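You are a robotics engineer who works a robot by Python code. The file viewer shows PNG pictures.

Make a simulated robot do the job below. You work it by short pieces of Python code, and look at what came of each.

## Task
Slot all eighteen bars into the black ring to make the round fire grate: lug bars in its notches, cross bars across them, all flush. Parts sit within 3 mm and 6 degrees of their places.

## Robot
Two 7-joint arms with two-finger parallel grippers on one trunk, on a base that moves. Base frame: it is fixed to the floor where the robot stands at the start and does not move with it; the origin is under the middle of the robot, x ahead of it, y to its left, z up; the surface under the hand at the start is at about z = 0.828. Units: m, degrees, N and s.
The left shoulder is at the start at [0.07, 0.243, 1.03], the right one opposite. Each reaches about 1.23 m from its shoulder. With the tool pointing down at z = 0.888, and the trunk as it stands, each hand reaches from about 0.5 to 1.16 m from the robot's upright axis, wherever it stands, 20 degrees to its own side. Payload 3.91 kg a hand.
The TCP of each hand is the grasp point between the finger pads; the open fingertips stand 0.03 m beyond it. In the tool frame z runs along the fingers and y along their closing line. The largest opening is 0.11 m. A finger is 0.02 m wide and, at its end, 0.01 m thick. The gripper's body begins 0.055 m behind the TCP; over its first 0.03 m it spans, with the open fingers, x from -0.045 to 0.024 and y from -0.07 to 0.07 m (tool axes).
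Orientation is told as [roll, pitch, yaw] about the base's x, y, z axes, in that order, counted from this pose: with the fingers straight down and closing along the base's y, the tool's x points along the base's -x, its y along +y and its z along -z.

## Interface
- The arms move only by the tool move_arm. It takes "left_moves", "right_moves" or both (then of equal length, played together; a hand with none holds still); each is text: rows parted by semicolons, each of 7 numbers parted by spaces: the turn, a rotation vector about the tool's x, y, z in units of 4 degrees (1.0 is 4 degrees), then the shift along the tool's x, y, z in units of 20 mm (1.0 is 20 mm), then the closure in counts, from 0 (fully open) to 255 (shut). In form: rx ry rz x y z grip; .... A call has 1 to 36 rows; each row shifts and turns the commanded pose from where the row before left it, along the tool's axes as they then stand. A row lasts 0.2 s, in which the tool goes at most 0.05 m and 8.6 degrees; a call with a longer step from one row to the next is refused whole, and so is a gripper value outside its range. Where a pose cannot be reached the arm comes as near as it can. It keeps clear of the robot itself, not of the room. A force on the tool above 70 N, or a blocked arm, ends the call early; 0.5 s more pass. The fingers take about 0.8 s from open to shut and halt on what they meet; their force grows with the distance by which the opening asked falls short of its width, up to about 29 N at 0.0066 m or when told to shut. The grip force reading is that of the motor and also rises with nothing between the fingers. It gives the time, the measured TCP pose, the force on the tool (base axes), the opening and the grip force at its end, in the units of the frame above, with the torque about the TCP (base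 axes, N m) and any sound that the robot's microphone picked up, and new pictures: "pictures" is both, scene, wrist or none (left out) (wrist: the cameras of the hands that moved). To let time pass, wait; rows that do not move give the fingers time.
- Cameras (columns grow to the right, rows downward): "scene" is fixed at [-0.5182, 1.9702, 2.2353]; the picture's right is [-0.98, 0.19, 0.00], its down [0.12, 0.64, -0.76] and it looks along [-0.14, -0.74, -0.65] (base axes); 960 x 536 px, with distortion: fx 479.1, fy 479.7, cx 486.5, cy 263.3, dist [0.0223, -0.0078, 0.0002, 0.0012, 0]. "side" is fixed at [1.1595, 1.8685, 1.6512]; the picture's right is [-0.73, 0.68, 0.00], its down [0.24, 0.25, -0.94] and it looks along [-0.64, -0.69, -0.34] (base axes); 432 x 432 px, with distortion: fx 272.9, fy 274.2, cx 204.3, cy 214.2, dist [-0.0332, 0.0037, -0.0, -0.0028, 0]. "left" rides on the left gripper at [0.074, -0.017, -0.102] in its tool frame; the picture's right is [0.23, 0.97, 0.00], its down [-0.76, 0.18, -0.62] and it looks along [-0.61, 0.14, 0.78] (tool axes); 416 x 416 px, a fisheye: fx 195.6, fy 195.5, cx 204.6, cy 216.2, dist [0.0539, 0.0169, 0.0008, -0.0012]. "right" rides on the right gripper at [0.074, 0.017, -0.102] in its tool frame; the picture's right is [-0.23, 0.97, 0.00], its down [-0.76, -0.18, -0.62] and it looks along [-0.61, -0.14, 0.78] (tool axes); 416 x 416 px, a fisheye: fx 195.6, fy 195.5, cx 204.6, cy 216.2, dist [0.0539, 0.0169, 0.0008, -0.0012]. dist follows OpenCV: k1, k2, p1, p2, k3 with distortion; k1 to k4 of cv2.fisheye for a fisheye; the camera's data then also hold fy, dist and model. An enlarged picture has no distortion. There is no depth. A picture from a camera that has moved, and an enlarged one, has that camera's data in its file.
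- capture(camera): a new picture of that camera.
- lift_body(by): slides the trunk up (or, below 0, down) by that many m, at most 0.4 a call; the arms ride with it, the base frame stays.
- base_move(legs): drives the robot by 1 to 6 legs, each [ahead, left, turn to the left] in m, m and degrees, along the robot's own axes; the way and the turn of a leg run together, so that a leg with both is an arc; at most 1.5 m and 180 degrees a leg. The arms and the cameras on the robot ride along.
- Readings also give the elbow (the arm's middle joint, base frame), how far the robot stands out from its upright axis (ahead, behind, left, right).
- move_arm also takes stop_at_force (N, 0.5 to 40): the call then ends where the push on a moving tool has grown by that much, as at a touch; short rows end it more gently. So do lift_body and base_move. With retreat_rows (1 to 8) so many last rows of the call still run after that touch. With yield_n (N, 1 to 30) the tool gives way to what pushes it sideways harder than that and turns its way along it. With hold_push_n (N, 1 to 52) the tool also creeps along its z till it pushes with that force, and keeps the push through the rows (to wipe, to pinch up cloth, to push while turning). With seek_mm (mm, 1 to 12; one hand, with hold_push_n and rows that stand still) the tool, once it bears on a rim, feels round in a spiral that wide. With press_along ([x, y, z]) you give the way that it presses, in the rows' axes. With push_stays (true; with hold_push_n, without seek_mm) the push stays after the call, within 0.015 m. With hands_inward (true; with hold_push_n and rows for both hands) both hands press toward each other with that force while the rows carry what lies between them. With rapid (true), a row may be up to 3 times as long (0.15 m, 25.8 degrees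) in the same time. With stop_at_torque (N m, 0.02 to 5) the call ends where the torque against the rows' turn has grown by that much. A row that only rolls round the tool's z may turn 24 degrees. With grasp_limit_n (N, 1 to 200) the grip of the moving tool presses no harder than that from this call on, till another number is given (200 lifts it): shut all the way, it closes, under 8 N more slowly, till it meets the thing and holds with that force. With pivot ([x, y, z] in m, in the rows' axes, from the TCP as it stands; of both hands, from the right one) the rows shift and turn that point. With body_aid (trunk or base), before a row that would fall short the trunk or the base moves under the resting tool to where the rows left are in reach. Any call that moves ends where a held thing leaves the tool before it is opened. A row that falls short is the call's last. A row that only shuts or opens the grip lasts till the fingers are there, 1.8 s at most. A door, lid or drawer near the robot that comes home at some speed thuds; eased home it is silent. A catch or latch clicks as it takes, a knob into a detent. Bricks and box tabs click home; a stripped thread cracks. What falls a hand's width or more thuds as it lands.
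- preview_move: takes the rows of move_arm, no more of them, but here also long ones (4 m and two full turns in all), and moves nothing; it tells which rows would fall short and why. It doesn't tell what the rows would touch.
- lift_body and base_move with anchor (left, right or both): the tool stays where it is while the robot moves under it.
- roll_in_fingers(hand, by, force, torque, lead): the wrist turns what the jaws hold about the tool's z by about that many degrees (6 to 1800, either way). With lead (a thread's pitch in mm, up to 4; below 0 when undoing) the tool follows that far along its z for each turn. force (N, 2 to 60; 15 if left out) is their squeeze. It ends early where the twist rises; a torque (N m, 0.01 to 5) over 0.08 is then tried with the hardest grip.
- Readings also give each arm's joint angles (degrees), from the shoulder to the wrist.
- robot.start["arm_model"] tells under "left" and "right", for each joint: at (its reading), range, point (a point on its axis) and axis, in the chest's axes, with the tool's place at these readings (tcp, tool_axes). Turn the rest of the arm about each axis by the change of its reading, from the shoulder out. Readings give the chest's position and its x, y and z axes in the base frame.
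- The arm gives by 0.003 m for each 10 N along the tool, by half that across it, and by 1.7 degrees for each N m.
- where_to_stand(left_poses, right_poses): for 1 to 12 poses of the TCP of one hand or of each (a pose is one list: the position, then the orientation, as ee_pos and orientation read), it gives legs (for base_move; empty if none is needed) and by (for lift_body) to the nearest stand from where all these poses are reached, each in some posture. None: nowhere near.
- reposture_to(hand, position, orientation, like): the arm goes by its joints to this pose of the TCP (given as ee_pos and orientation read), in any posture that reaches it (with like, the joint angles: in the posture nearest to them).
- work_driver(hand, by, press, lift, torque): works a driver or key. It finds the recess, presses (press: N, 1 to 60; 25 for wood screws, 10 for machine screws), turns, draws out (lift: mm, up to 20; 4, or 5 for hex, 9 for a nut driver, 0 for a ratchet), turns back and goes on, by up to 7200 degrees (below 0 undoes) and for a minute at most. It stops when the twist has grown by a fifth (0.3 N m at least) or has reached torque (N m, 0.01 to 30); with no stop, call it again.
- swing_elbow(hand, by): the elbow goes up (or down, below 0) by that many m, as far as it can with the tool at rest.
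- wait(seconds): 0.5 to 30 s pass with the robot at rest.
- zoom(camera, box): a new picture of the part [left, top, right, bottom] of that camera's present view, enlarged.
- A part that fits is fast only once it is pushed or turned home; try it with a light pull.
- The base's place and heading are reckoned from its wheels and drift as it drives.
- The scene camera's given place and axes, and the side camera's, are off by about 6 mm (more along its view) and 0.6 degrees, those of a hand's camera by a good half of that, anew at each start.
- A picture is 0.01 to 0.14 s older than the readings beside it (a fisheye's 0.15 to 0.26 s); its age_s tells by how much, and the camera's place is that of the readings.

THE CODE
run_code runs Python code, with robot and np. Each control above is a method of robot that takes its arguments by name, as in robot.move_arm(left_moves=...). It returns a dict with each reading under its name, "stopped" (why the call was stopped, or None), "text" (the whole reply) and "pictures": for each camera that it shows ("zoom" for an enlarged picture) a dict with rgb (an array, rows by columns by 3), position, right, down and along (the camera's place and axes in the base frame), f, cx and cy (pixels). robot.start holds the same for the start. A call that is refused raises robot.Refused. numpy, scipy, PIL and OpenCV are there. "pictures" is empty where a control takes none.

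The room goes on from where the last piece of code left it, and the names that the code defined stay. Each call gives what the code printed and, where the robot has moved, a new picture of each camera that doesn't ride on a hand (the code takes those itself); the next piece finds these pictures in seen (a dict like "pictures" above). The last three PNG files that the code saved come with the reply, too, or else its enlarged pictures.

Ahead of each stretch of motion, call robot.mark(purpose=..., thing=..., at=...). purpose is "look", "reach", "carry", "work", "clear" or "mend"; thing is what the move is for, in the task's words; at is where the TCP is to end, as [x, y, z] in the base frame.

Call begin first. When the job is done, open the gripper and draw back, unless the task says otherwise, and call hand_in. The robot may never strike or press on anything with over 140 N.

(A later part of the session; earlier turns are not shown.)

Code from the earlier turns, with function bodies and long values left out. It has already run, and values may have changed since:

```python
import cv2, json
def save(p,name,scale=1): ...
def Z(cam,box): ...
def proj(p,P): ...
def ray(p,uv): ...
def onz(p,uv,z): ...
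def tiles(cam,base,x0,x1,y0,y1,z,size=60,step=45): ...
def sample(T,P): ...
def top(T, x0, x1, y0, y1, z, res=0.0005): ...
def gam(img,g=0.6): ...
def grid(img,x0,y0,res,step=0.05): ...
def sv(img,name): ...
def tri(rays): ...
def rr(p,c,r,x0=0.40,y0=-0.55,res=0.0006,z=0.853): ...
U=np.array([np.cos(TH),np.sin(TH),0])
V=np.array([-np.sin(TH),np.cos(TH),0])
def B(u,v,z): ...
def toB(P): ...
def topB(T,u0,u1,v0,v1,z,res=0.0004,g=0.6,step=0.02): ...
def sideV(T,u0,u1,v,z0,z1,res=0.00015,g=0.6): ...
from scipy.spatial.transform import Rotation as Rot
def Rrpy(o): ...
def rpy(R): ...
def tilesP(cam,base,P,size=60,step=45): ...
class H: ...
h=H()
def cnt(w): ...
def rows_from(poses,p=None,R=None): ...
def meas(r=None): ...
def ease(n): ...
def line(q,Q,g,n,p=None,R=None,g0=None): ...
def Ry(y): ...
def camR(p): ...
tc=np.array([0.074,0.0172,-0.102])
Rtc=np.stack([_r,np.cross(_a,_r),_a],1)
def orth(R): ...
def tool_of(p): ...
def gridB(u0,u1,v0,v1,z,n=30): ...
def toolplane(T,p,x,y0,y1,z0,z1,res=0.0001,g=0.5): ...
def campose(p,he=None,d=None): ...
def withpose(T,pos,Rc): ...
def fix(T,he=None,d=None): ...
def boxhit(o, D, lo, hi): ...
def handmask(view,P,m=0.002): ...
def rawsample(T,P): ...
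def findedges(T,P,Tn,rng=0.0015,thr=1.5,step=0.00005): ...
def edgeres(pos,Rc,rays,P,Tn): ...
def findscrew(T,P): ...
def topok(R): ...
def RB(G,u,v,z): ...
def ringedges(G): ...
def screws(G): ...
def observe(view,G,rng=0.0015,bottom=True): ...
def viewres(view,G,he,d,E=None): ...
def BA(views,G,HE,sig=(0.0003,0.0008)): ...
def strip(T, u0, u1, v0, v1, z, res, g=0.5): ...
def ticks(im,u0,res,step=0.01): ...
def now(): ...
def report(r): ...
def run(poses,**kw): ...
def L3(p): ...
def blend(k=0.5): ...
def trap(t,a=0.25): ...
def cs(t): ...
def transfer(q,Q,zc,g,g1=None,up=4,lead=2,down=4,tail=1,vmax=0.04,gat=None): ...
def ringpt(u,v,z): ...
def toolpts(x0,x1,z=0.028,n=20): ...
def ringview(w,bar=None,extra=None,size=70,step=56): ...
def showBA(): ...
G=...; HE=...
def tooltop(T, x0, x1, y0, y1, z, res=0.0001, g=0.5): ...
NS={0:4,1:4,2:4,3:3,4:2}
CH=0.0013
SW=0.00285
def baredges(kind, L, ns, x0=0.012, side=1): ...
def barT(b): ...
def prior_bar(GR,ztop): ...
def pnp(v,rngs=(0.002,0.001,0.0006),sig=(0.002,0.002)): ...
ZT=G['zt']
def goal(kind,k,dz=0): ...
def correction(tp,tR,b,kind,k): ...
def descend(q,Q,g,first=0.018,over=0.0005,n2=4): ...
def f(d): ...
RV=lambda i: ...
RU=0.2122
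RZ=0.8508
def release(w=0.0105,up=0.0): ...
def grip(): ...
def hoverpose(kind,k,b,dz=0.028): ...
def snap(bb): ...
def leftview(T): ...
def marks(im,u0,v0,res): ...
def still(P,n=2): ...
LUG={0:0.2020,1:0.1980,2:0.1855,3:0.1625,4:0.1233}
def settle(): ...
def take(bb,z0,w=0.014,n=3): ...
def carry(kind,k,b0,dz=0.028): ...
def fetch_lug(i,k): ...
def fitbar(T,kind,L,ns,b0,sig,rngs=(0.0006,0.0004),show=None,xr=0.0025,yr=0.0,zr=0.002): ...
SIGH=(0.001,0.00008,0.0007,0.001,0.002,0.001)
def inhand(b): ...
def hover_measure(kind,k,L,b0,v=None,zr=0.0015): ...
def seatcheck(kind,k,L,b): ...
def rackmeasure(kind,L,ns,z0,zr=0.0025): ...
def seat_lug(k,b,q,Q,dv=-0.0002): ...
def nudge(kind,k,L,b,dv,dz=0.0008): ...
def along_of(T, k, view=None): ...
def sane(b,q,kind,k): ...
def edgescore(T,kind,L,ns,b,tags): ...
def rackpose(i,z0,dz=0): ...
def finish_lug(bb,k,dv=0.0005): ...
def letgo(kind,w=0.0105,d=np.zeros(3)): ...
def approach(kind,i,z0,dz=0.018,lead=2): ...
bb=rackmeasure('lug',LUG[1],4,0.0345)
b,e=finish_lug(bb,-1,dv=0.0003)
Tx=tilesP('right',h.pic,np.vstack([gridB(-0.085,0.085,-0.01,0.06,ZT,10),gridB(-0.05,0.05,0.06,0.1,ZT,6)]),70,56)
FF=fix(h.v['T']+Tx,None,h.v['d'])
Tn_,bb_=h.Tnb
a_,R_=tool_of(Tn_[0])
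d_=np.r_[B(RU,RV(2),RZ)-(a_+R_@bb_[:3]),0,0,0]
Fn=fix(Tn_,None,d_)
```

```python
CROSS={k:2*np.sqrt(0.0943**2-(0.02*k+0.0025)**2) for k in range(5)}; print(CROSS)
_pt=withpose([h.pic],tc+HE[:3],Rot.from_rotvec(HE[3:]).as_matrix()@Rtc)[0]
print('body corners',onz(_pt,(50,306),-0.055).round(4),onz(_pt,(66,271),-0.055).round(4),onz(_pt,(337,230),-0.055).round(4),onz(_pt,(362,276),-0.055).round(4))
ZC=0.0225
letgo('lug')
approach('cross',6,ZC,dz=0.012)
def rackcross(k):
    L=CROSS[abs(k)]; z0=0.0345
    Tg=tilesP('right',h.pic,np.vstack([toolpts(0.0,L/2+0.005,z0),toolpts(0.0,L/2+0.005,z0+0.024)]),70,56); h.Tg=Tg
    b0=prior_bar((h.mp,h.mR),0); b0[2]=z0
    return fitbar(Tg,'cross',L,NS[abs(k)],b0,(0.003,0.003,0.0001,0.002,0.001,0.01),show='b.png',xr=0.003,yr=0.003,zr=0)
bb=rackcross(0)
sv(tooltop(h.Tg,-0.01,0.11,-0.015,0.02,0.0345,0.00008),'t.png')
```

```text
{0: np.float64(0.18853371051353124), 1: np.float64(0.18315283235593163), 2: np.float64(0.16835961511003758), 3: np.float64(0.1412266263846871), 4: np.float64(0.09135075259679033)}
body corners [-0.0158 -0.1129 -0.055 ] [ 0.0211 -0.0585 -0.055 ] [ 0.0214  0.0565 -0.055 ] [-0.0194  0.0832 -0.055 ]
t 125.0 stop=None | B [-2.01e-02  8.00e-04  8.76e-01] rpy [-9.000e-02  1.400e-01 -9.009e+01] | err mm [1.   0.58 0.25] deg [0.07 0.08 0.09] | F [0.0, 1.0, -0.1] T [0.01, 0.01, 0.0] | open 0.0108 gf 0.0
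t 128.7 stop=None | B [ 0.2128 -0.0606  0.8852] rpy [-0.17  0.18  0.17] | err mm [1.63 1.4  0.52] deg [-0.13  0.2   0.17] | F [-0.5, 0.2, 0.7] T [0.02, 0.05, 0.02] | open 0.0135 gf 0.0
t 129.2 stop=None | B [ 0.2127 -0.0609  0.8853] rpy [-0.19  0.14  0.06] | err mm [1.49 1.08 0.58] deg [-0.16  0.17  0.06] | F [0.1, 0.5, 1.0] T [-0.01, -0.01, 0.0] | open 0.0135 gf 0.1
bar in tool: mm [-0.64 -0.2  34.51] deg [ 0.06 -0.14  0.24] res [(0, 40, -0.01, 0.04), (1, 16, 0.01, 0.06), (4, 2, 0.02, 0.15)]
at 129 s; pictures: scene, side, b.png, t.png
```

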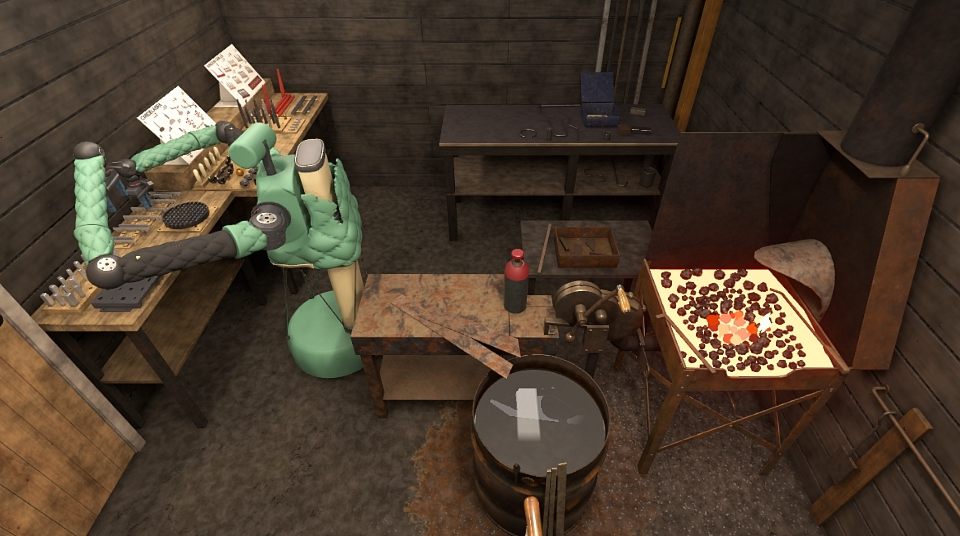

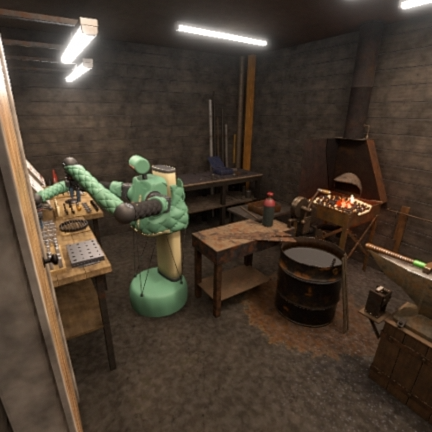

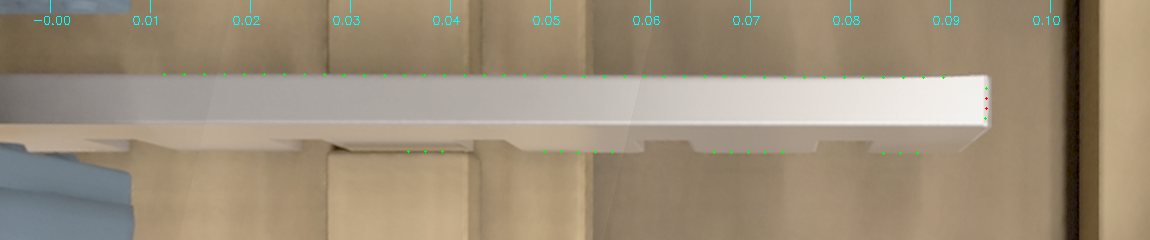

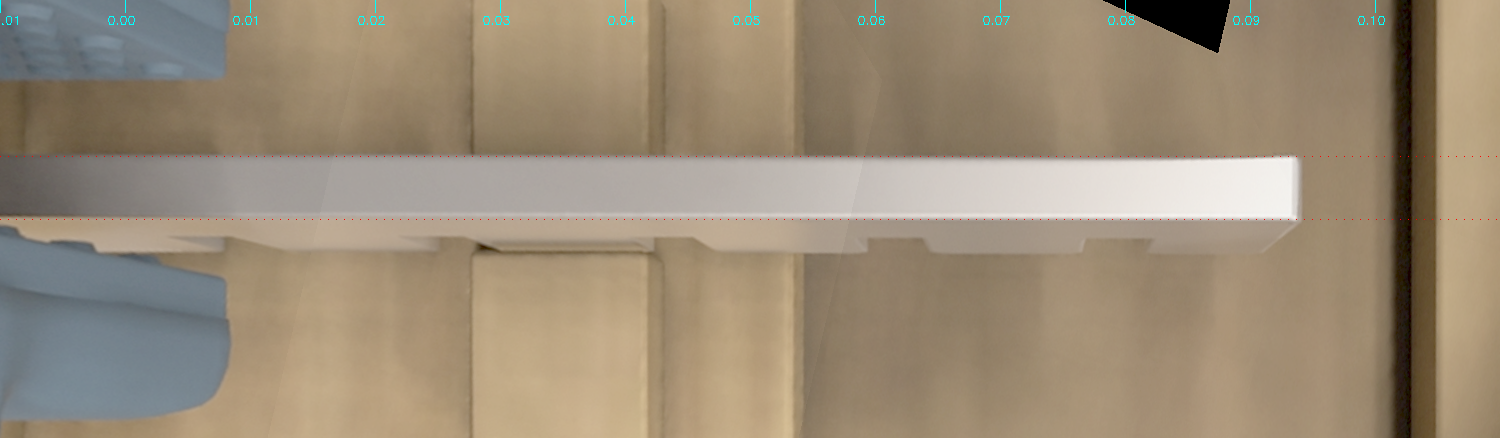

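```python
_baredges=baredges
def baredges(kind,L,ns,x0=0.012,side=1):
    P,Tn,tag=_baredges(kind,L,ns,x0,side)
    if kind=='cross':
        ex=[];et=[];eg=[]
        for k in range(1,ns+1):
            for z in (0.0155,0.018,0.0205):
                if k>=2 or ns==2: ex.append((k*0.02+(SW if k<4 else -SW),0.0025,z));et.append((0,0,1));eg.append(2)
                if k==4: ex.append((k*0.02+SW,0.0025,z));et.append((0,0,1));eg.append(3)
            if k>=2:
                for dx in (-0.0005,0.001): ex.append((k*0.02+dx,0.0025,0.012));et.append((1,0,0));eg.append(5)
        P=np.vstack([P,ex]);Tn=np.vstack([Tn,et]);tag=np.r_[tag,eg]
    return P,Tn,tag
b0=prior_bar((h.mp,h.mR),0); b0[2]=0.0345
bb=fitbar(h.Tg,'cross',CROSS[0],4,b0,(0.003,0.003,0.0001,0.002,0.001,0.01),show='b.png',xr=0.003,yr=0.003,zr=0); im1=h.barim
b0=take(bb,ZC)
def carry(kind,k,b0,dz=0.028,dv=0.0):
    q,Q=hoverpose(kind,k,b0,dz); q=q+dv*V
    zc=ZT+b0[2]+0.024+0.012
    P=transfer(q,Q,max(zc,q[2]),255,up=5,lead=3,down=4,tail=0,vmax=0.035)
    pv=robot.preview_move(right_moves=rows_from(P))['text']; assert pv=='every row is in reach',pv
    robot.mark(purpose='carry',thing=kind+' bar',at=L3(q-[0,0,0.02]))
    r=run(P); return settle()
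carry('cross',0,b0,dv=0.0005)
b,q,Q=hover_measure('cross',0,CROSS[0],b0,zr=0)
sv(np.vstack([im1,h.barim]),'b.png')
sv(tooltop(h.v['T'],-0.01,0.11,-0.015,0.02,b[2],0.00008),'t.png')
```

```text
bar in tool: mm [ 0.23 -0.18 34.5 ] deg [ 0.04 -0.13  0.23] res [(0, 40, -0.0, 0.04), (1, 16, 0.01, 0.07), (2, 9, -0.04, 0.05), (3, 3, 0.13, 0.03), (5, 6, 0.02, 0.03)]
t 130.6 stop=None | B [ 0.2133 -0.0605  0.8734] rpy [-0.16  0.1   0.12] | err mm [2.38 1.74 0.71] deg [-0.14  0.13  0.12] | F [0.3, 0.5, -0.5] T [0.01, -0.02, -0.02] | open 0.0045 gf 28.9
t 133.5 stop=None | B [1.300e-03 6.000e-04 9.118e-01] rpy [ 0.26 -0.08  0.08] | err mm [2.32 0.17 0.43] deg [ 0.05 -0.19  0.24] | F [-1.0, 0.4, -2.0] T [0.0, -0.01, 0.0] | open 0.0045 gf 29.3
t 134.0 stop=None | B [7.000e-04 1.000e-03 9.121e-01] rpy [ 0.25 -0.01  0.12] | err mm [1.74 0.51 0.74] deg [ 0.05 -0.12  0.29] | F [-0.2, 0.8, -0.9] T [0.02, -0.03, 0.03] | open 0.0045 gf 29.1
pnp n 190 scr 2 med 0.027 d(B) mm [-1.08  0.21 -0.31] deg [ 0.03 -0.03 -0.08]
bar in tool: mm [-0.24  0.07 21.89] deg [ 0.1  -0.14 -0.08] res [(0, 40, 0.02, 0.06), (1, 16, -0.12, 0.01), (2, 9, -0.01, 0.08), (3, 3, 0.09, 0.02), (5, 6, 0.01, 0.01)]
real - commanded mm [0.67 0.72 0.43] deg [ 0.08 -0.15  0.21]
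bar vs place: along, across, down mm [ -0.96   1.33 -29.04] roll,pitch,yaw [-0.17 -0.17 -0.11]
at 134 s; pictures: scene, side, b.png, t.png
```

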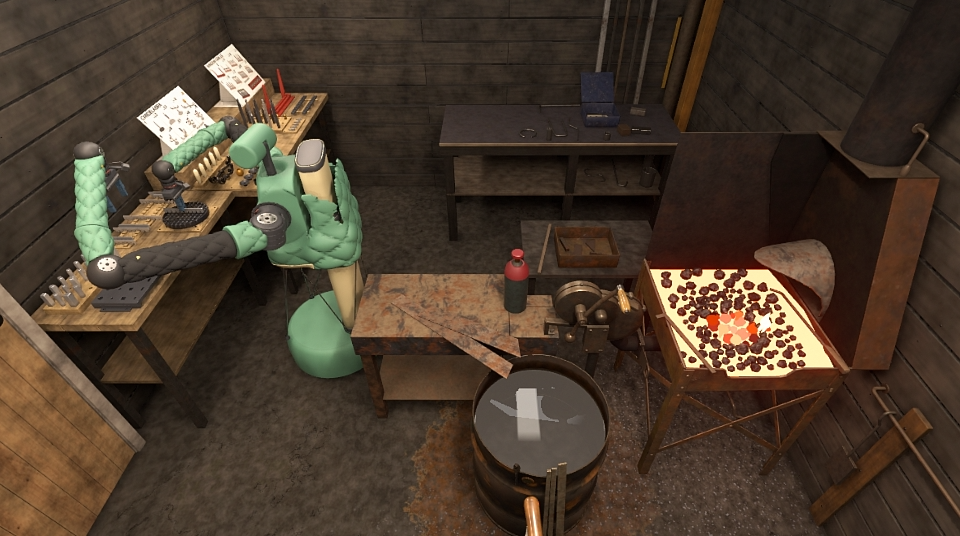

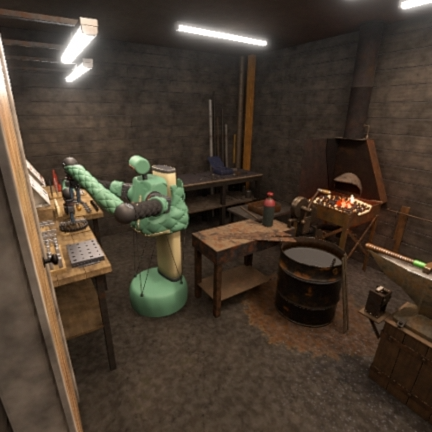

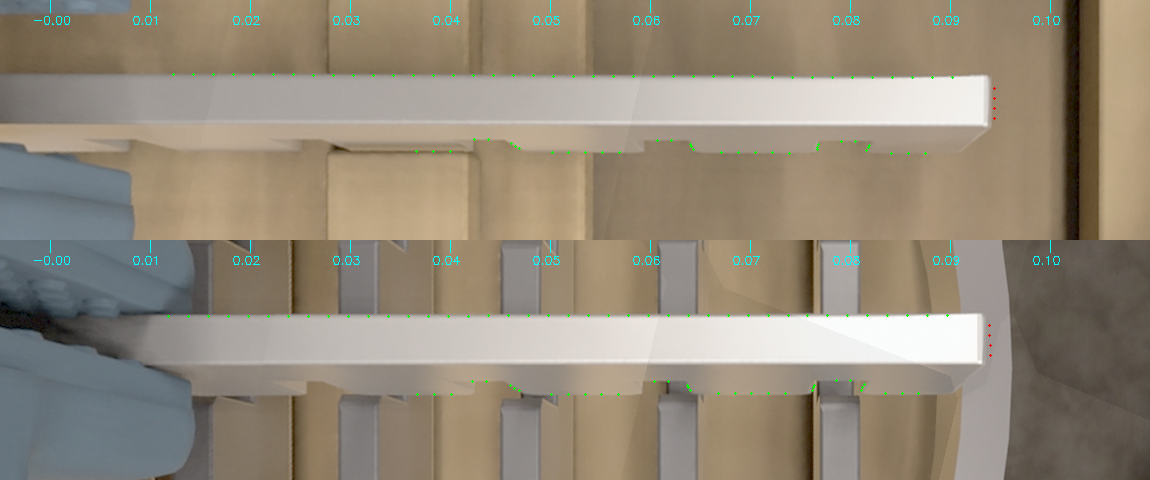

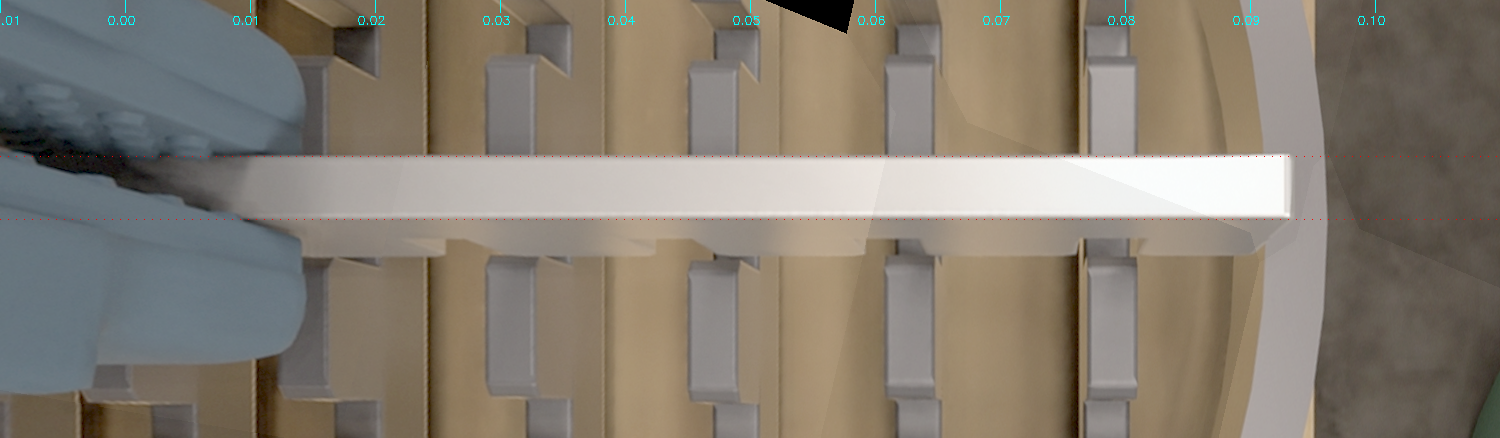

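```python
CROSS={k:2*(np.sqrt(0.095**2-(0.02*k+0.0025)**2)-0.0012) for k in range(5)}
b=fitbar(h.v['T'],'cross',CROSS[0],4,inhand(b),SIGH,show='b.png',zr=0); b[3]=0
def insert_cross(k,b,dv=0.0005,herr=np.zeros(3),gap=0.0005):
    q,Q=hoverpose('cross',k,b,0); q=q+dv*V+0.25*np.r_[herr[:2],0]; q[2]=ZT+0.030+gap
    P=line(q+[0,0,0.010],Q,255,3)+[(q+[0,0,z],Q,255) for z in (0.007,0.0045,0.002,0.0)]
    r=run(P,stop_at_force=8); settle()
    return seatcheck('cross',k,CROSS[abs(k)],b)
e=insert_cross(0,b,herr=0.00067*U+0.00072*V)
z=Z('scene',[150,192,210,230]);sv(gam(z['rgb'],0.6),'z.png')
```

```text
bar in tool: mm [-0.21  0.08 21.86] deg [ 0.1  -0.17 -0.08] res [(0, 40, 0.02, 0.06), (1, 16, -0.12, 0.01), (2, 9, 0.01, 0.1), (3, 3, 0.07, 0.01), (4, 4, -0.23, 0.03), (5, 6, 0.01, 0.02)]
t 135.7 stop=None | B [-1.300e-03 -2.000e-04  8.922e-01] rpy [-0.17  0.11  0.14] | err mm [-0.28 -0.83  0.82] deg [-0.17 -0.03  0.21] | F [0.1, -0.2, -1.3] T [-0.01, -0.03, 0.02] | open 0.0045 gf 28.8
t 136.2 stop=None | B [-1.400e-03 -2.000e-04  8.922e-01] rpy [-0.17  0.12  0.12] | err mm [-0.32 -0.77  0.81] deg [-0.18 -0.02  0.2 ] | F [0.4, -0.7, -1.0] T [0.01, 0.01, 0.01] | open 0.0045 gf 29.2
pnp n 174 scr 2 med 0.027 d(B) mm [-0.19  0.88 -0.37] deg [-0.01 -0.04 -0.08]
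bar in tool: mm [-0.33  0.   22.14] deg [ 0.13 -0.21 -0.11] res [(0, 40, 0.01, 0.06), (1, 16, -0.15, 0.12), (2, 9, 0.05, 0.15), (3, 3, -0.12, 0.21), (4, 4, -0.05, 0.03), (5, 6, 0.16, 0.03)]
real - commanded mm [-0.52  0.11  0.44] deg [-0.19 -0.06  0.11]
bar vs place: along, across, down mm [ 0.19  0.65 -8.8 ] roll,pitch,yaw [ 0.3  -0.13 -0.14]
at 136 s; pictures: scene, side, b.png, z.png
```

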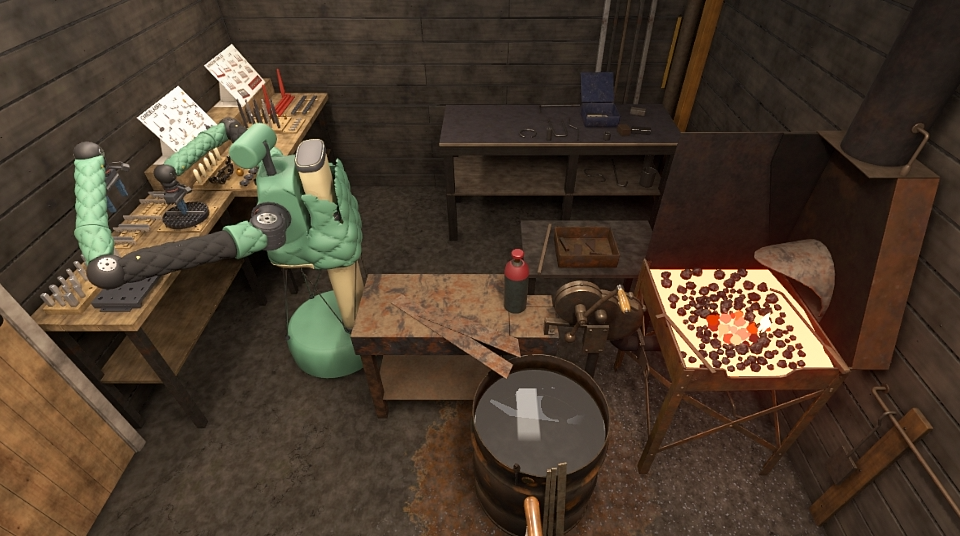

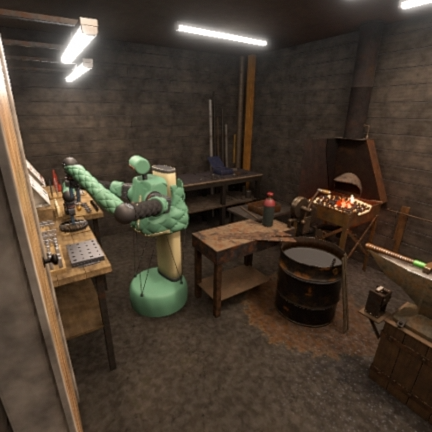

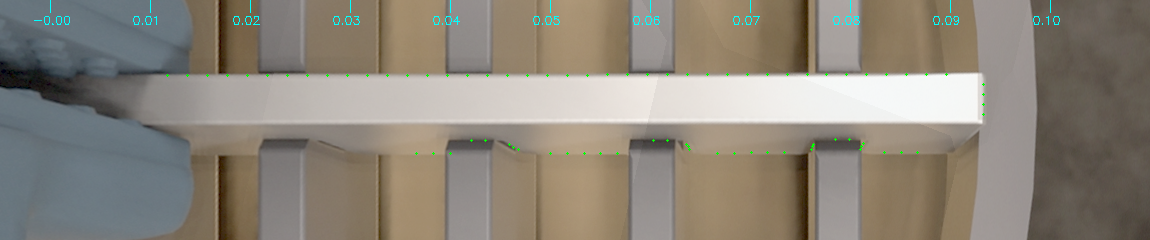

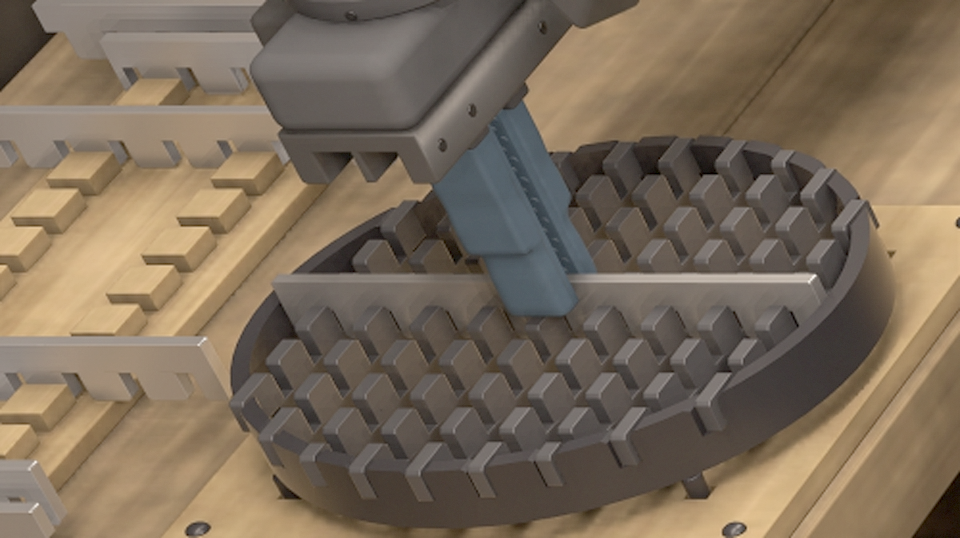

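```python
e=nudge('cross',0,CROSS[0],b,-0.001,0.0)
def flushcheck(k,w=0.0105,name='z.png'):
    v=ringview(w,None,extra=np.vstack([toolpts(0.005,CROSS[abs(k)]/2+0.005,0.03)])); tp,tR=pnp(v); h.v=v
    F=fix(v['T'],None,v['d'])
    im=topB(F,-0.105,0.0,0.02*k-0.025,0.02*k+0.025,ZT,0.0001,0.55,step=0)
    for s in (-1,1): im[::8,int(round((0.025+G['cv']+s*0.0025)/0.0001))]=(255,0,0)
    im=np.ascontiguousarray(np.rot90(im))
    z=Z('scene',[156,197,212,231]); zi=gam(z['rgb'],0.6); zi=cv2.resize(zi,(im.shape[1],int(zi.shape[0]*im.shape[1]/zi.shape[1])))
    sv(np.vstack([im,zi]),name); return F
letgo('cross'); settle()
F=flushcheck(0)
```

```text
t 136.8 stop=None | B [-9.00e-04  1.00e-04  8.92e-01] rpy [-0.08 -0.01  0.16] | err mm [0.11 0.49 0.64] deg [-0.11 -0.16  0.23] | F [0.5, 3.0, -0.9] T [0.12, -0.02, -0.01] | open 0.0045 gf 29.6
t 137.3 stop=None | B [-0.0009  0.      0.892 ] rpy [-0.01 -0.    0.15] | err mm [0.13 0.4  0.61] deg [-0.04 -0.17  0.22] | F [1.5, 2.3, -1.2] T [0.07, 0.03, -0.01] | open 0.0045 gf 28.7
pnp n 175 scr 2 med 0.030 d(B) mm [-0.56 -0.12 -0.12] deg [-0.    0.01 -0.08]
bar in tool: mm [-0.32  0.05 22.01] deg [ 0.11 -0.19 -0.09] res [(0, 40, 0.03, 0.06), (1, 16, -0.1, 0.07), (2, 9, 0.05, 0.17), (3, 3, 0.23, 0.09), (4, 4, -0.09, 0.03), (5, 6, 0.01, 0.01)]
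real - commanded mm [-0.43  0.29  0.5 ] deg [-0.04 -0.16  0.14]
bar vs place: along, across, down mm [ 0.09 -0.06 -8.99] roll,pitch,yaw [ 0.12 -0.19 -0.15]
t 138.1 stop=None | B [-1.800e-03 -6.000e-04  8.918e-01] rpy [0.   0.09 0.06] | err mm [-0.78 -0.24  0.38] deg [-0.01 -0.07  0.13] | F [-0.4, 0.1, -0.5] T [-0.02, -0.03, 0.02] | open 0.0106 gf 0.0
t 138.6 stop=None | B [-1.900e-03 -6.000e-04  8.918e-01] rpy [-0.    0.09  0.07] | err mm [-0.87 -0.25  0.39] deg [-0.01 -0.07  0.14] | F [-0.7, 0.7, -0.7] T [0.01, -0.03, -0.01] | open 0.0106 gf 0.0
pnp n 182 scr 2 med 0.027 d(B) mm [ 0.63 -0.24 -0.46] deg [ 0.02 -0.   -0.06]
at 139 s; pictures: scene, side, b.png, z.png
```

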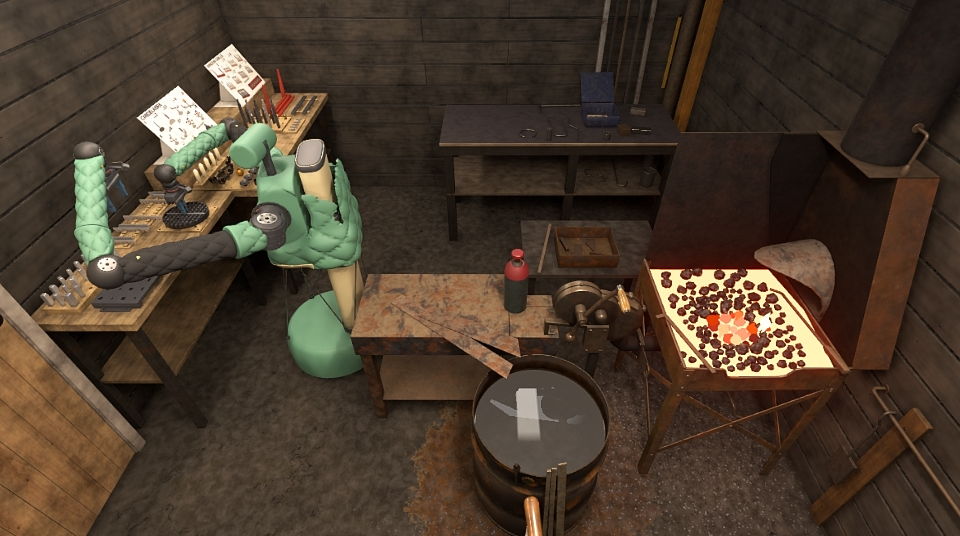

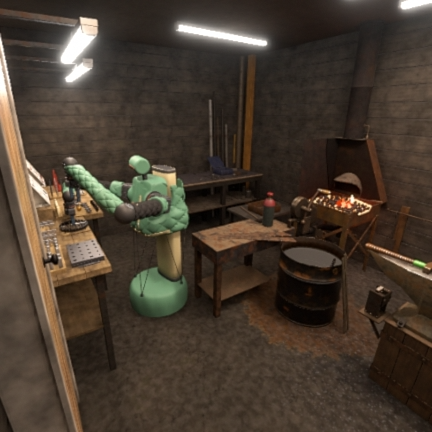

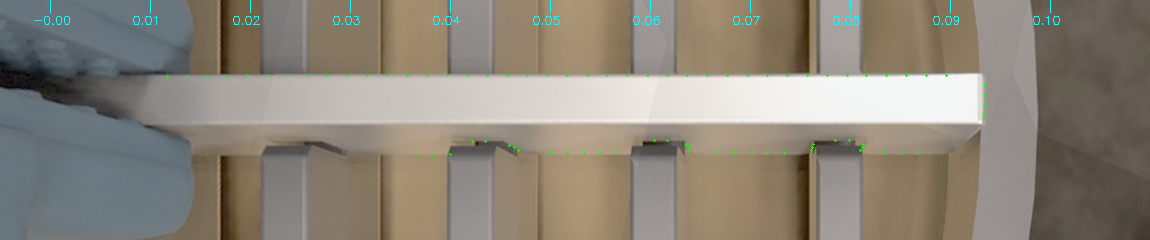

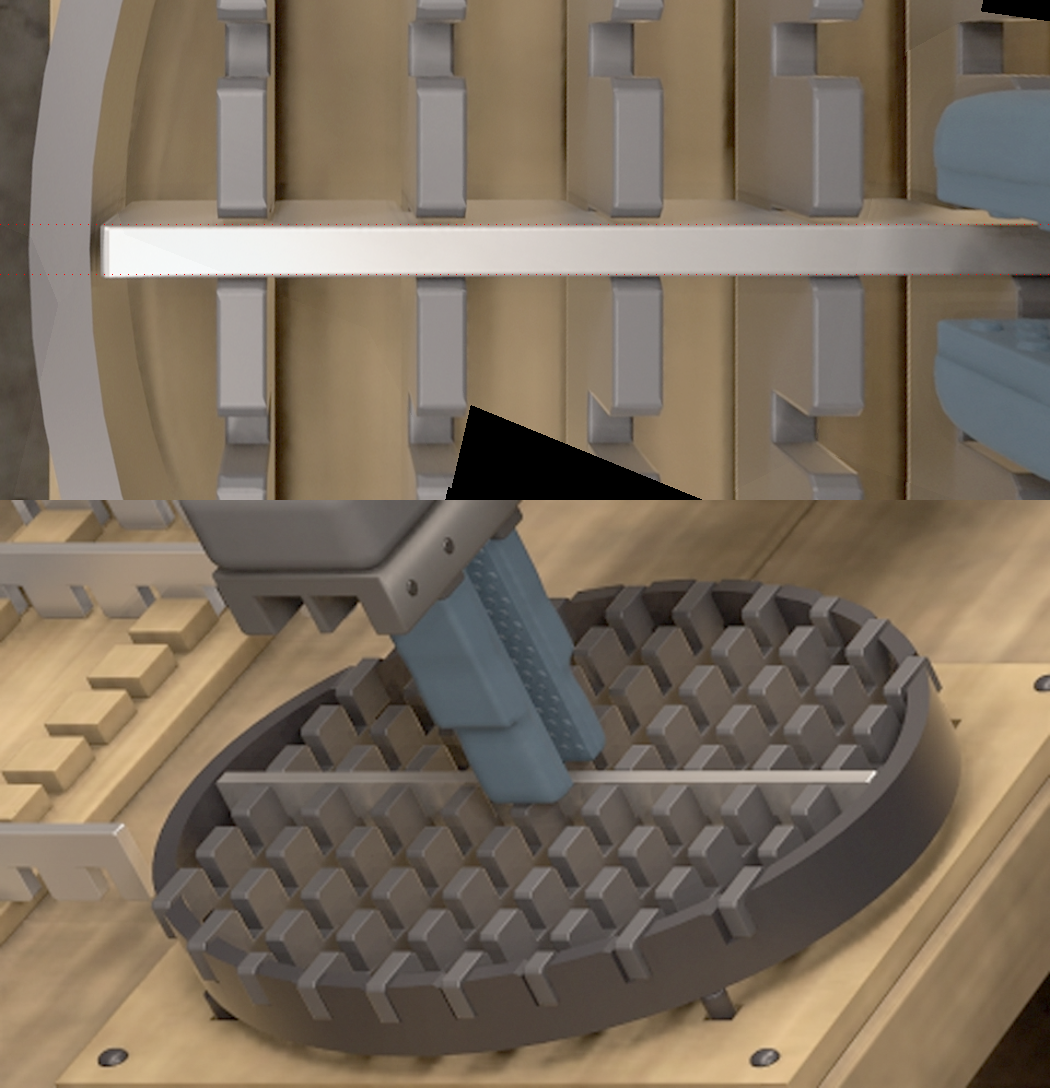

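```python
def approach(kind,i,z0,dz=0.012,lead=1):
    q,Q=rackpose(i,z0,dz=dz)
    P=transfer(q,Q,0.908,h.g,cnt(0.014),up=3,lead=lead,down=4,tail=0,gat=2)
    pv=robot.preview_move(right_moves=rows_from(P))['text']; assert pv=='every row is in reach',pv
    robot.mark(purpose='reach',thing=kind+' bar',at=L3(q-[0,0,dz]))
    run(P); settle()
def do_cross(i,k,dv=0.00015):
    approach('cross',i,ZC); bb=rackcross(k); im1=h.barim; h.bb=bb
    assert abs(bb[0])<0.0029 and abs(bb[1])<0.0029
    b0=take(bb,ZC); carry('cross',k,b0,dv=dv)
    pc=h.p.copy(); b,q,Q=hover_measure('cross',k,CROSS[abs(k)],b0,zr=0); im2=h.barim; sv(np.vstack([im1,im2]),'b.png'); h.b=b; h.herr=h.tp-pc
    sane(b,q,'cross',k); assert abs(b[0])<0.002 and abs(b[2]-ZC)<0.002
    e=insert_cross(k,b,dv,h.herr); sv(np.vstack([im1,im2,h.barim]),'b.png'); return b,e
b,e=do_cross(9,1)
```

```text
t 140.9 stop=None | B [0.2124 0.0097 0.8855] rpy [0.08 0.2  0.18] | err mm [ 1.18 -0.34  0.82] deg [0.11 0.18 0.18] | F [0.1, 0.3, -0.2] T [-0.02, 0.01, -0.02] | open 0.0133 gf 0.1
t 141.4 stop=None | B [0.2126 0.0101 0.885 ] rpy [0.03 0.08 0.11] | err mm [1.36 0.11 0.28] deg [0.05 0.07 0.11] | F [-0.5, -0.3, -0.1] T [0.0, 0.0, 0.0] | open 0.0133 gf 0.1
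bar in tool: mm [-0.96  0.5  34.52] deg [ 0.12 -0.09  0.25] res [(0, 39, -0.02, 0.03), (1, 15, 0.02, 0.05), (2, 7, -0.03, 0.09), (3, 3, -0.25, 0.19), (4, 3, 0.05, 0.0), (5, 6, 0.01, 0.02)]
t 142.7 stop=None | B [0.2122 0.0108 0.874 ] rpy [0.13 0.26 0.12] | err mm [0.01 0.26 1.35] deg [0.17 0.23 0.11] | F [0.7, 1.7, 0.4] T [0.02, 0.0, -0.04] | open 0.0043 gf 29.2
t 145.5 stop=None | B [-0.0011  0.0212  0.9113] rpy [0.13 0.28 0.06] | err mm [-0.12  1.12 -0.1 ] deg [-0.03  0.03  0.22] | F [0.4, 0.0, -1.8] T [0.01, 0.01, 0.01] | open 0.0043 gf 29.3
t 146.0 stop=None | B [-4.000e-04  1.990e-02  9.118e-01] rpy [ 0.05  0.33 -0.35] | err mm [ 0.61 -0.18  0.36] deg [-0.11  0.1  -0.18] | F [0.5, 0.9, -0.3] T [0.04, -0.01, 0.01] | open 0.0043 gf 28.7
pnp n 187 scr 2 med 0.029 d(B) mm [-0.58 -0.09 -0.5 ] deg [ 0.06 -0.05  0.12]
bar in tool: mm [ 0.3   0.03 22.  ] deg [ 0.1  -0.27 -0.11] res [(0, 39, 0.04, 0.05), (1, 15, -0.19, 0.01), (2, 9, 0.03, 0.06), (3, 3, 0.3, 0.19), (4, 4, -0.1, 0.03), (5, 6, -0.03, 0.01)]
real - commanded mm [ 0.03 -0.27 -0.14] deg [-0.05  0.05 -0.06]
bar vs place: along, across, down mm [  0.28  -0.12 -28.36] roll,pitch,yaw [-0.01  0.03  0.12]
t 147.9 stop=None | B [-1.000e-04  2.050e-02  8.927e-01] rpy [ 0.19  0.34 -0.35] | err mm [0.54 0.45 1.32] deg [ 0.2   0.03 -0.25] | F [-1.0, -1.6, -2.2] T [-0.01, 0.04, 0.04] | open 0.0043 gf 28.7
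t 148.4 stop=None | B [-1.000e-04  2.060e-02  8.927e-01] rpy [ 0.2   0.28 -0.35] | err mm [0.53 0.54 1.29] deg [ 0.19 -0.03 -0.24] | F [-0.3, -0.7, -1.0] T [-0.01, 0.0, 0.04] | open 0.0043 gf 28.8
pnp n 179 scr 2 med 0.027 d(B) mm [-0.39 -0.31 -0.78] deg [-0.04 -0.03 -0.06]
bar in tool: mm [ 0.42 -0.04 21.96] deg [ 0.13 -0.26 -0.18] res [(0, 39, 0.02, 0.03), (1, 15, -0.14, 0.01), (2, 9, 0.12, 0.1), (3, 2, 0.11, 0.13), (4, 4, -0.19, 0.05), (5, 6, 0.19, 0.01)]
real - commanded mm [0.14 0.22 0.51] deg [ 0.15 -0.06 -0.3 ]
bar vs place: along, across, down mm [-0.03  0.31 -9.05] roll,pitch,yaw [-0.03 -0.02  0.23]
at 148 s; pictures: scene, side, b.png
```

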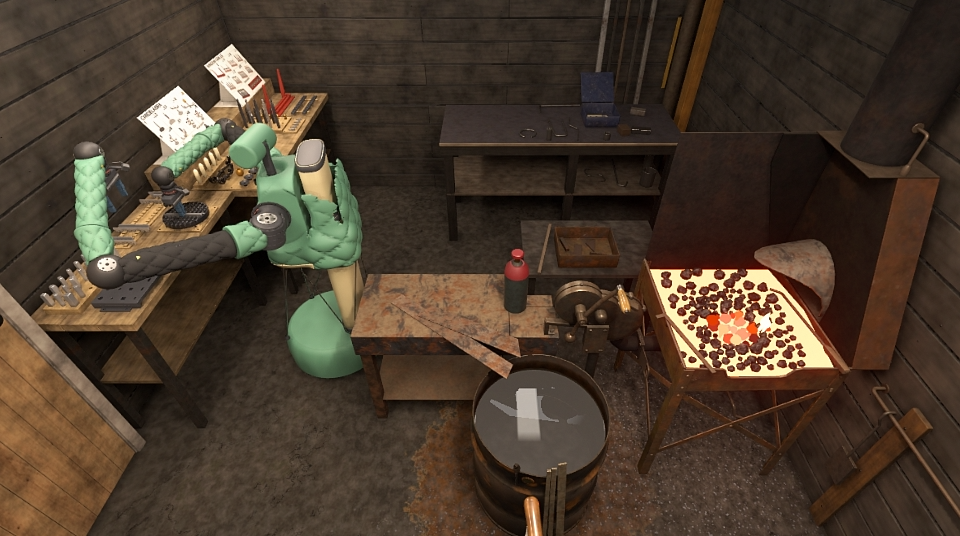

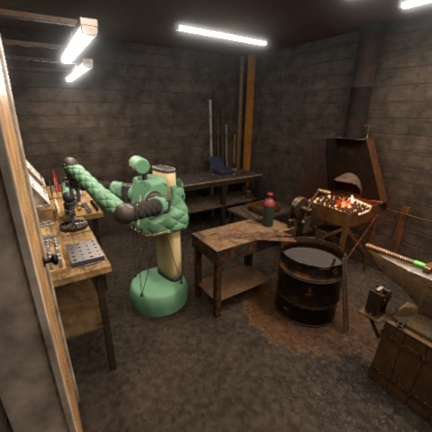

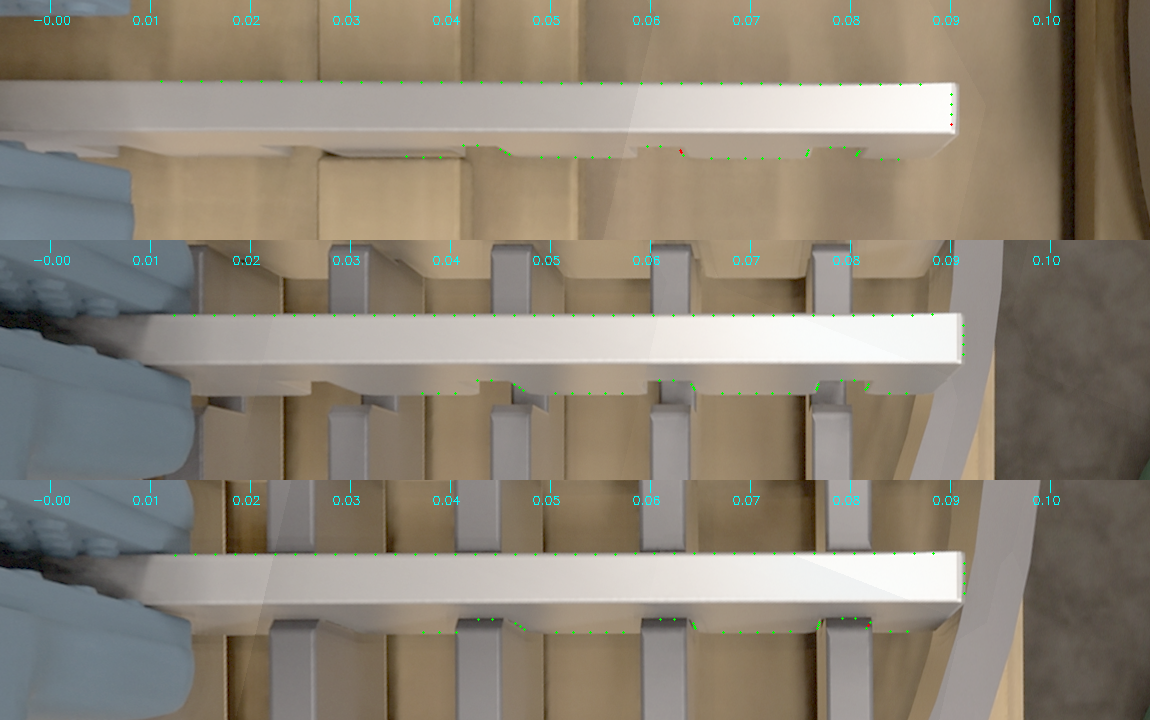

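```python
letgo('cross'); F=flushcheck(1)
```

```text
t 149.0 stop=None | B [4.000e-04 2.050e-02 8.934e-01] rpy [ 0.17  0.37 -0.2 ] | err mm [1.07 0.41 1.97] deg [ 0.19  0.07 -0.1 ] | F [0.4, -0.2, 0.0] T [0.02, -0.03, -0.01] | open 0.0103 gf 0.0
pnp n 184 scr 2 med 0.028 d(B) mm [-0.85  0.25 -0.88] deg [-0.03 -0.06 -0.08]
at 149 s; pictures: scene, side, z.png
```

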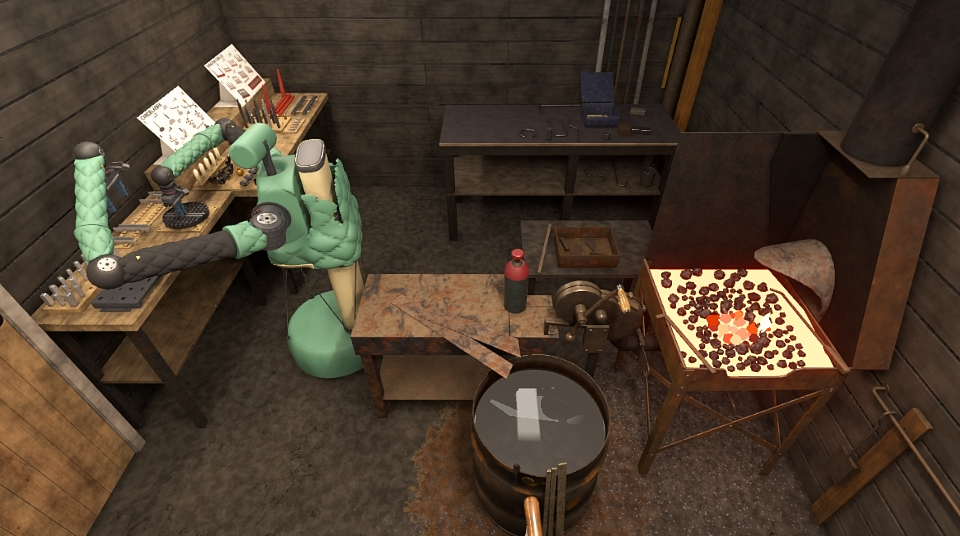

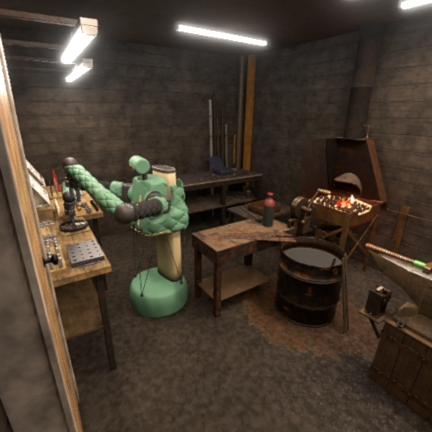

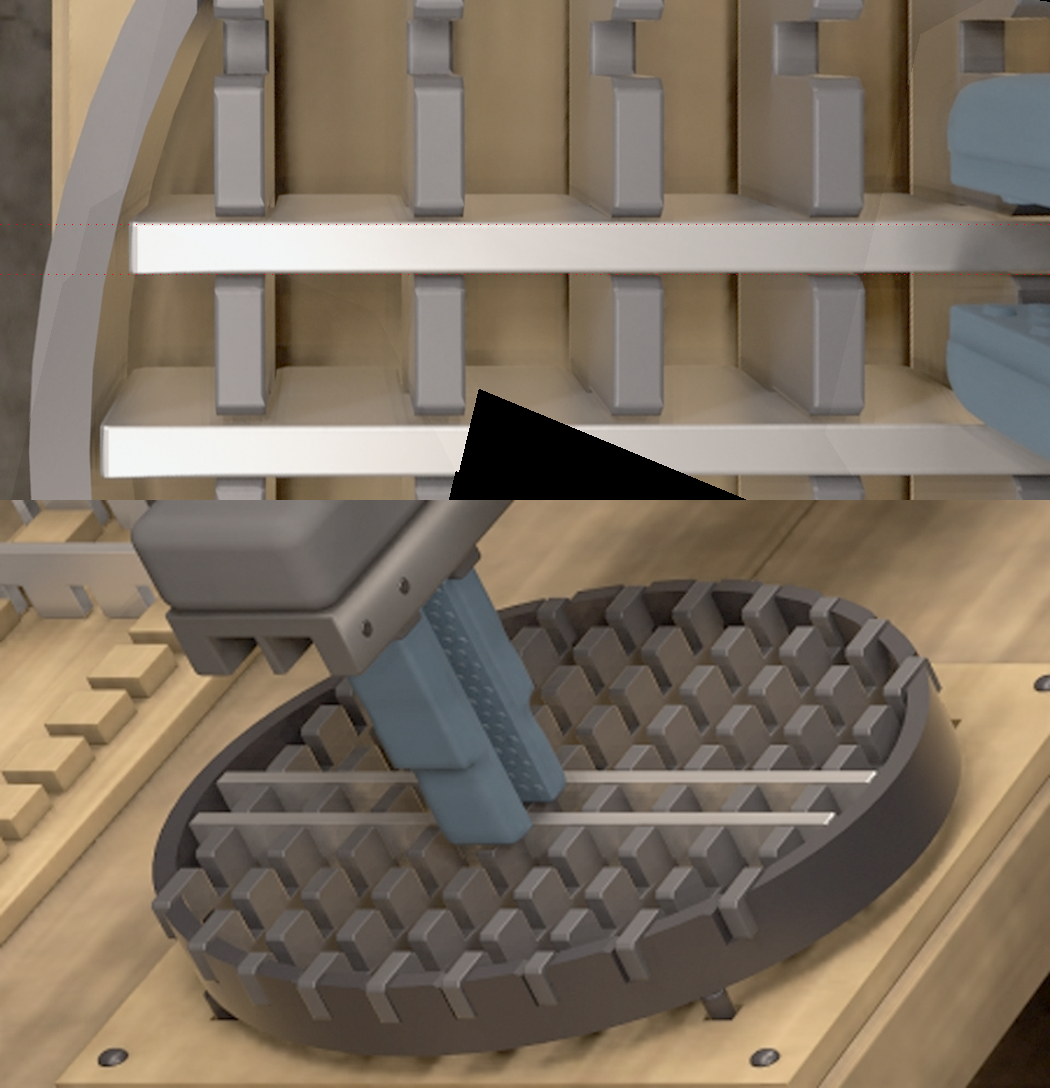

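```python
def cross_cycle(i,k):
    b,e=do_cross(i,k)
    F=np.array(h.last['right_force'])
    assert abs(e[0][0])<0.0009 and abs(e[0][1])<0.0009 and -0.0102<e[0][2]<-0.006 and F[2]<4,(e,F)
    letgo('cross'); return flushcheck(k)
F=cross_cycle(13,2)
```

```text
t 151.7 stop=None | B [0.2113 0.1066 0.8855] rpy [ 0.05 -0.12  0.07] | err mm [0.07 0.56 0.84] deg [ 0.02 -0.13  0.07] | F [0.1, 0.7, -0.4] T [0.02, 0.01, 0.0] | open 0.0135 gf 0.1
t 152.2 stop=None | B [0.2113 0.1064 0.8855] rpy [ 0.05 -0.12  0.06] | err mm [0.09 0.45 0.84] deg [ 0.02 -0.13  0.06] | F [-0.7, 0.1, 0.3] T [-0.01, 0.02, 0.03] | open 0.0135 gf 0.0
bar in tool: mm [-1.78  0.84 34.52] deg [0.09 0.12 0.22] res [(0, 35, -0.01, 0.03), (1, 13, 0.01, 0.04), (2, 7, -0.01, 0.15), (4, 4, 0.09, 0.18), (5, 6, -0.0, 0.02)]
t 153.6 stop=None | B [0.2136 0.1075 0.873 ] rpy [-0.04 -0.11  0.18] | err mm [0.64 0.68 0.26] deg [-0.06 -0.1   0.18] | F [-0.3, 0.1, 0.7] T [0.02, 0.02, -0.02] | open 0.0044 gf 28.3
t 156.5 stop=None | B [2.000e-04 3.950e-02 9.119e-01] rpy [-0.09 -0.1   0.13] | err mm [ 1.28 -0.64  0.46] deg [-0.25  0.06  0.29] | F [0.1, -0.3, -1.6] T [0.0, 0.01, 0.01] | open 0.0044 gf 29.1
t 157.0 stop=None | B [2.000e-04 3.950e-02 9.121e-01] rpy [-0.09 -0.12  0.13] | err mm [ 1.31 -0.63  0.68] deg [-0.26  0.04  0.29] | F [-0.6, 0.6, -1.2] T [0.03, -0.02, 0.05] | open 0.0044 gf 29.2
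pnp n 194 scr 3 med 0.031 d(B) mm [-1.1  -0.01 -0.4 ] deg [ 0.13 -0.03 -0.04]
bar in tool: mm [ 0.71  0.04 21.76] deg [ 0.11  0.08 -0.1 ] res [(0, 35, 0.06, 0.06), (1, 13, -0.16, 0.01), (2, 9, -0.0, 0.05), (3, 1, 0.09, 0.0), (4, 4, -0.05, 0.1), (5, 6, -0.04, 0.02)]
real - commanded mm [ 0.21 -0.64  0.29] deg [-0.13  0.01  0.25]
bar vs place: along, across, down mm [  0.49  -0.5  -29.03] roll,pitch,yaw [ 0.07 -0.04 -0.19]
t 159.0 stop=None | B [-0.      0.0401  0.8923] rpy [ 0.1   0.   -0.38] | err mm [0.3  0.1  0.88] deg [ 0.11  0.06 -0.29] | F [-1.1, 0.5, 0.2] T [-0.03, 0.01, 0.01] | open 0.0044 gf 29.0
t 159.5 stop=None | B [0.     0.0401 0.8923] rpy [ 0.12 -0.03 -0.39] | err mm [0.35 0.14 0.91] deg [ 0.13  0.03 -0.29] | F [-0.1, -0.5, -2.1] T [0.0, 0.03, 0.01] | open 0.0044 gf 29.0
pnp n 182 scr 2 med 0.028 d(B) mm [-0.55  0.15 -1.19] deg [ 0.   -0.03 -0.05]
bar in tool: mm [ 7.400e-01 -1.000e-02  2.172e+01] deg [ 0.14  0.07 -0.15] res [(0, 35, 0.02, 0.04), (1, 12, -0.14, 0.01), (2, 9, 0.05, 0.08), (3, 3, 0.06, 0.11), (4, 4, -0.05, 0.09), (5, 6, 0.25, 0.01)]
real - commanded mm [-0.2   0.29 -0.28] deg [ 0.13  0.   -0.34]
bar vs place: along, across, down mm [ 0.18  0.29 -8.5 ] roll,pitch,yaw [0.01 0.01 0.29]
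t 160.3 stop=None | B [4.000e-04 3.980e-02 8.923e-01] rpy [ 0.15  0.04 -0.39] | err mm [ 0.71 -0.11  0.91] deg [ 0.17  0.09 -0.29] | F [-1.0, -1.0, 0.2] T [0.02, 0.01, -0.01] | open 0.0103 gf 0.0
pnp n 185 scr 2 med 0.028 d(B) mm [-0.69  0.09 -1.05] deg [-0.   -0.04 -0.05]
at 160 s; pictures: scene, side, b.png, z.png
```

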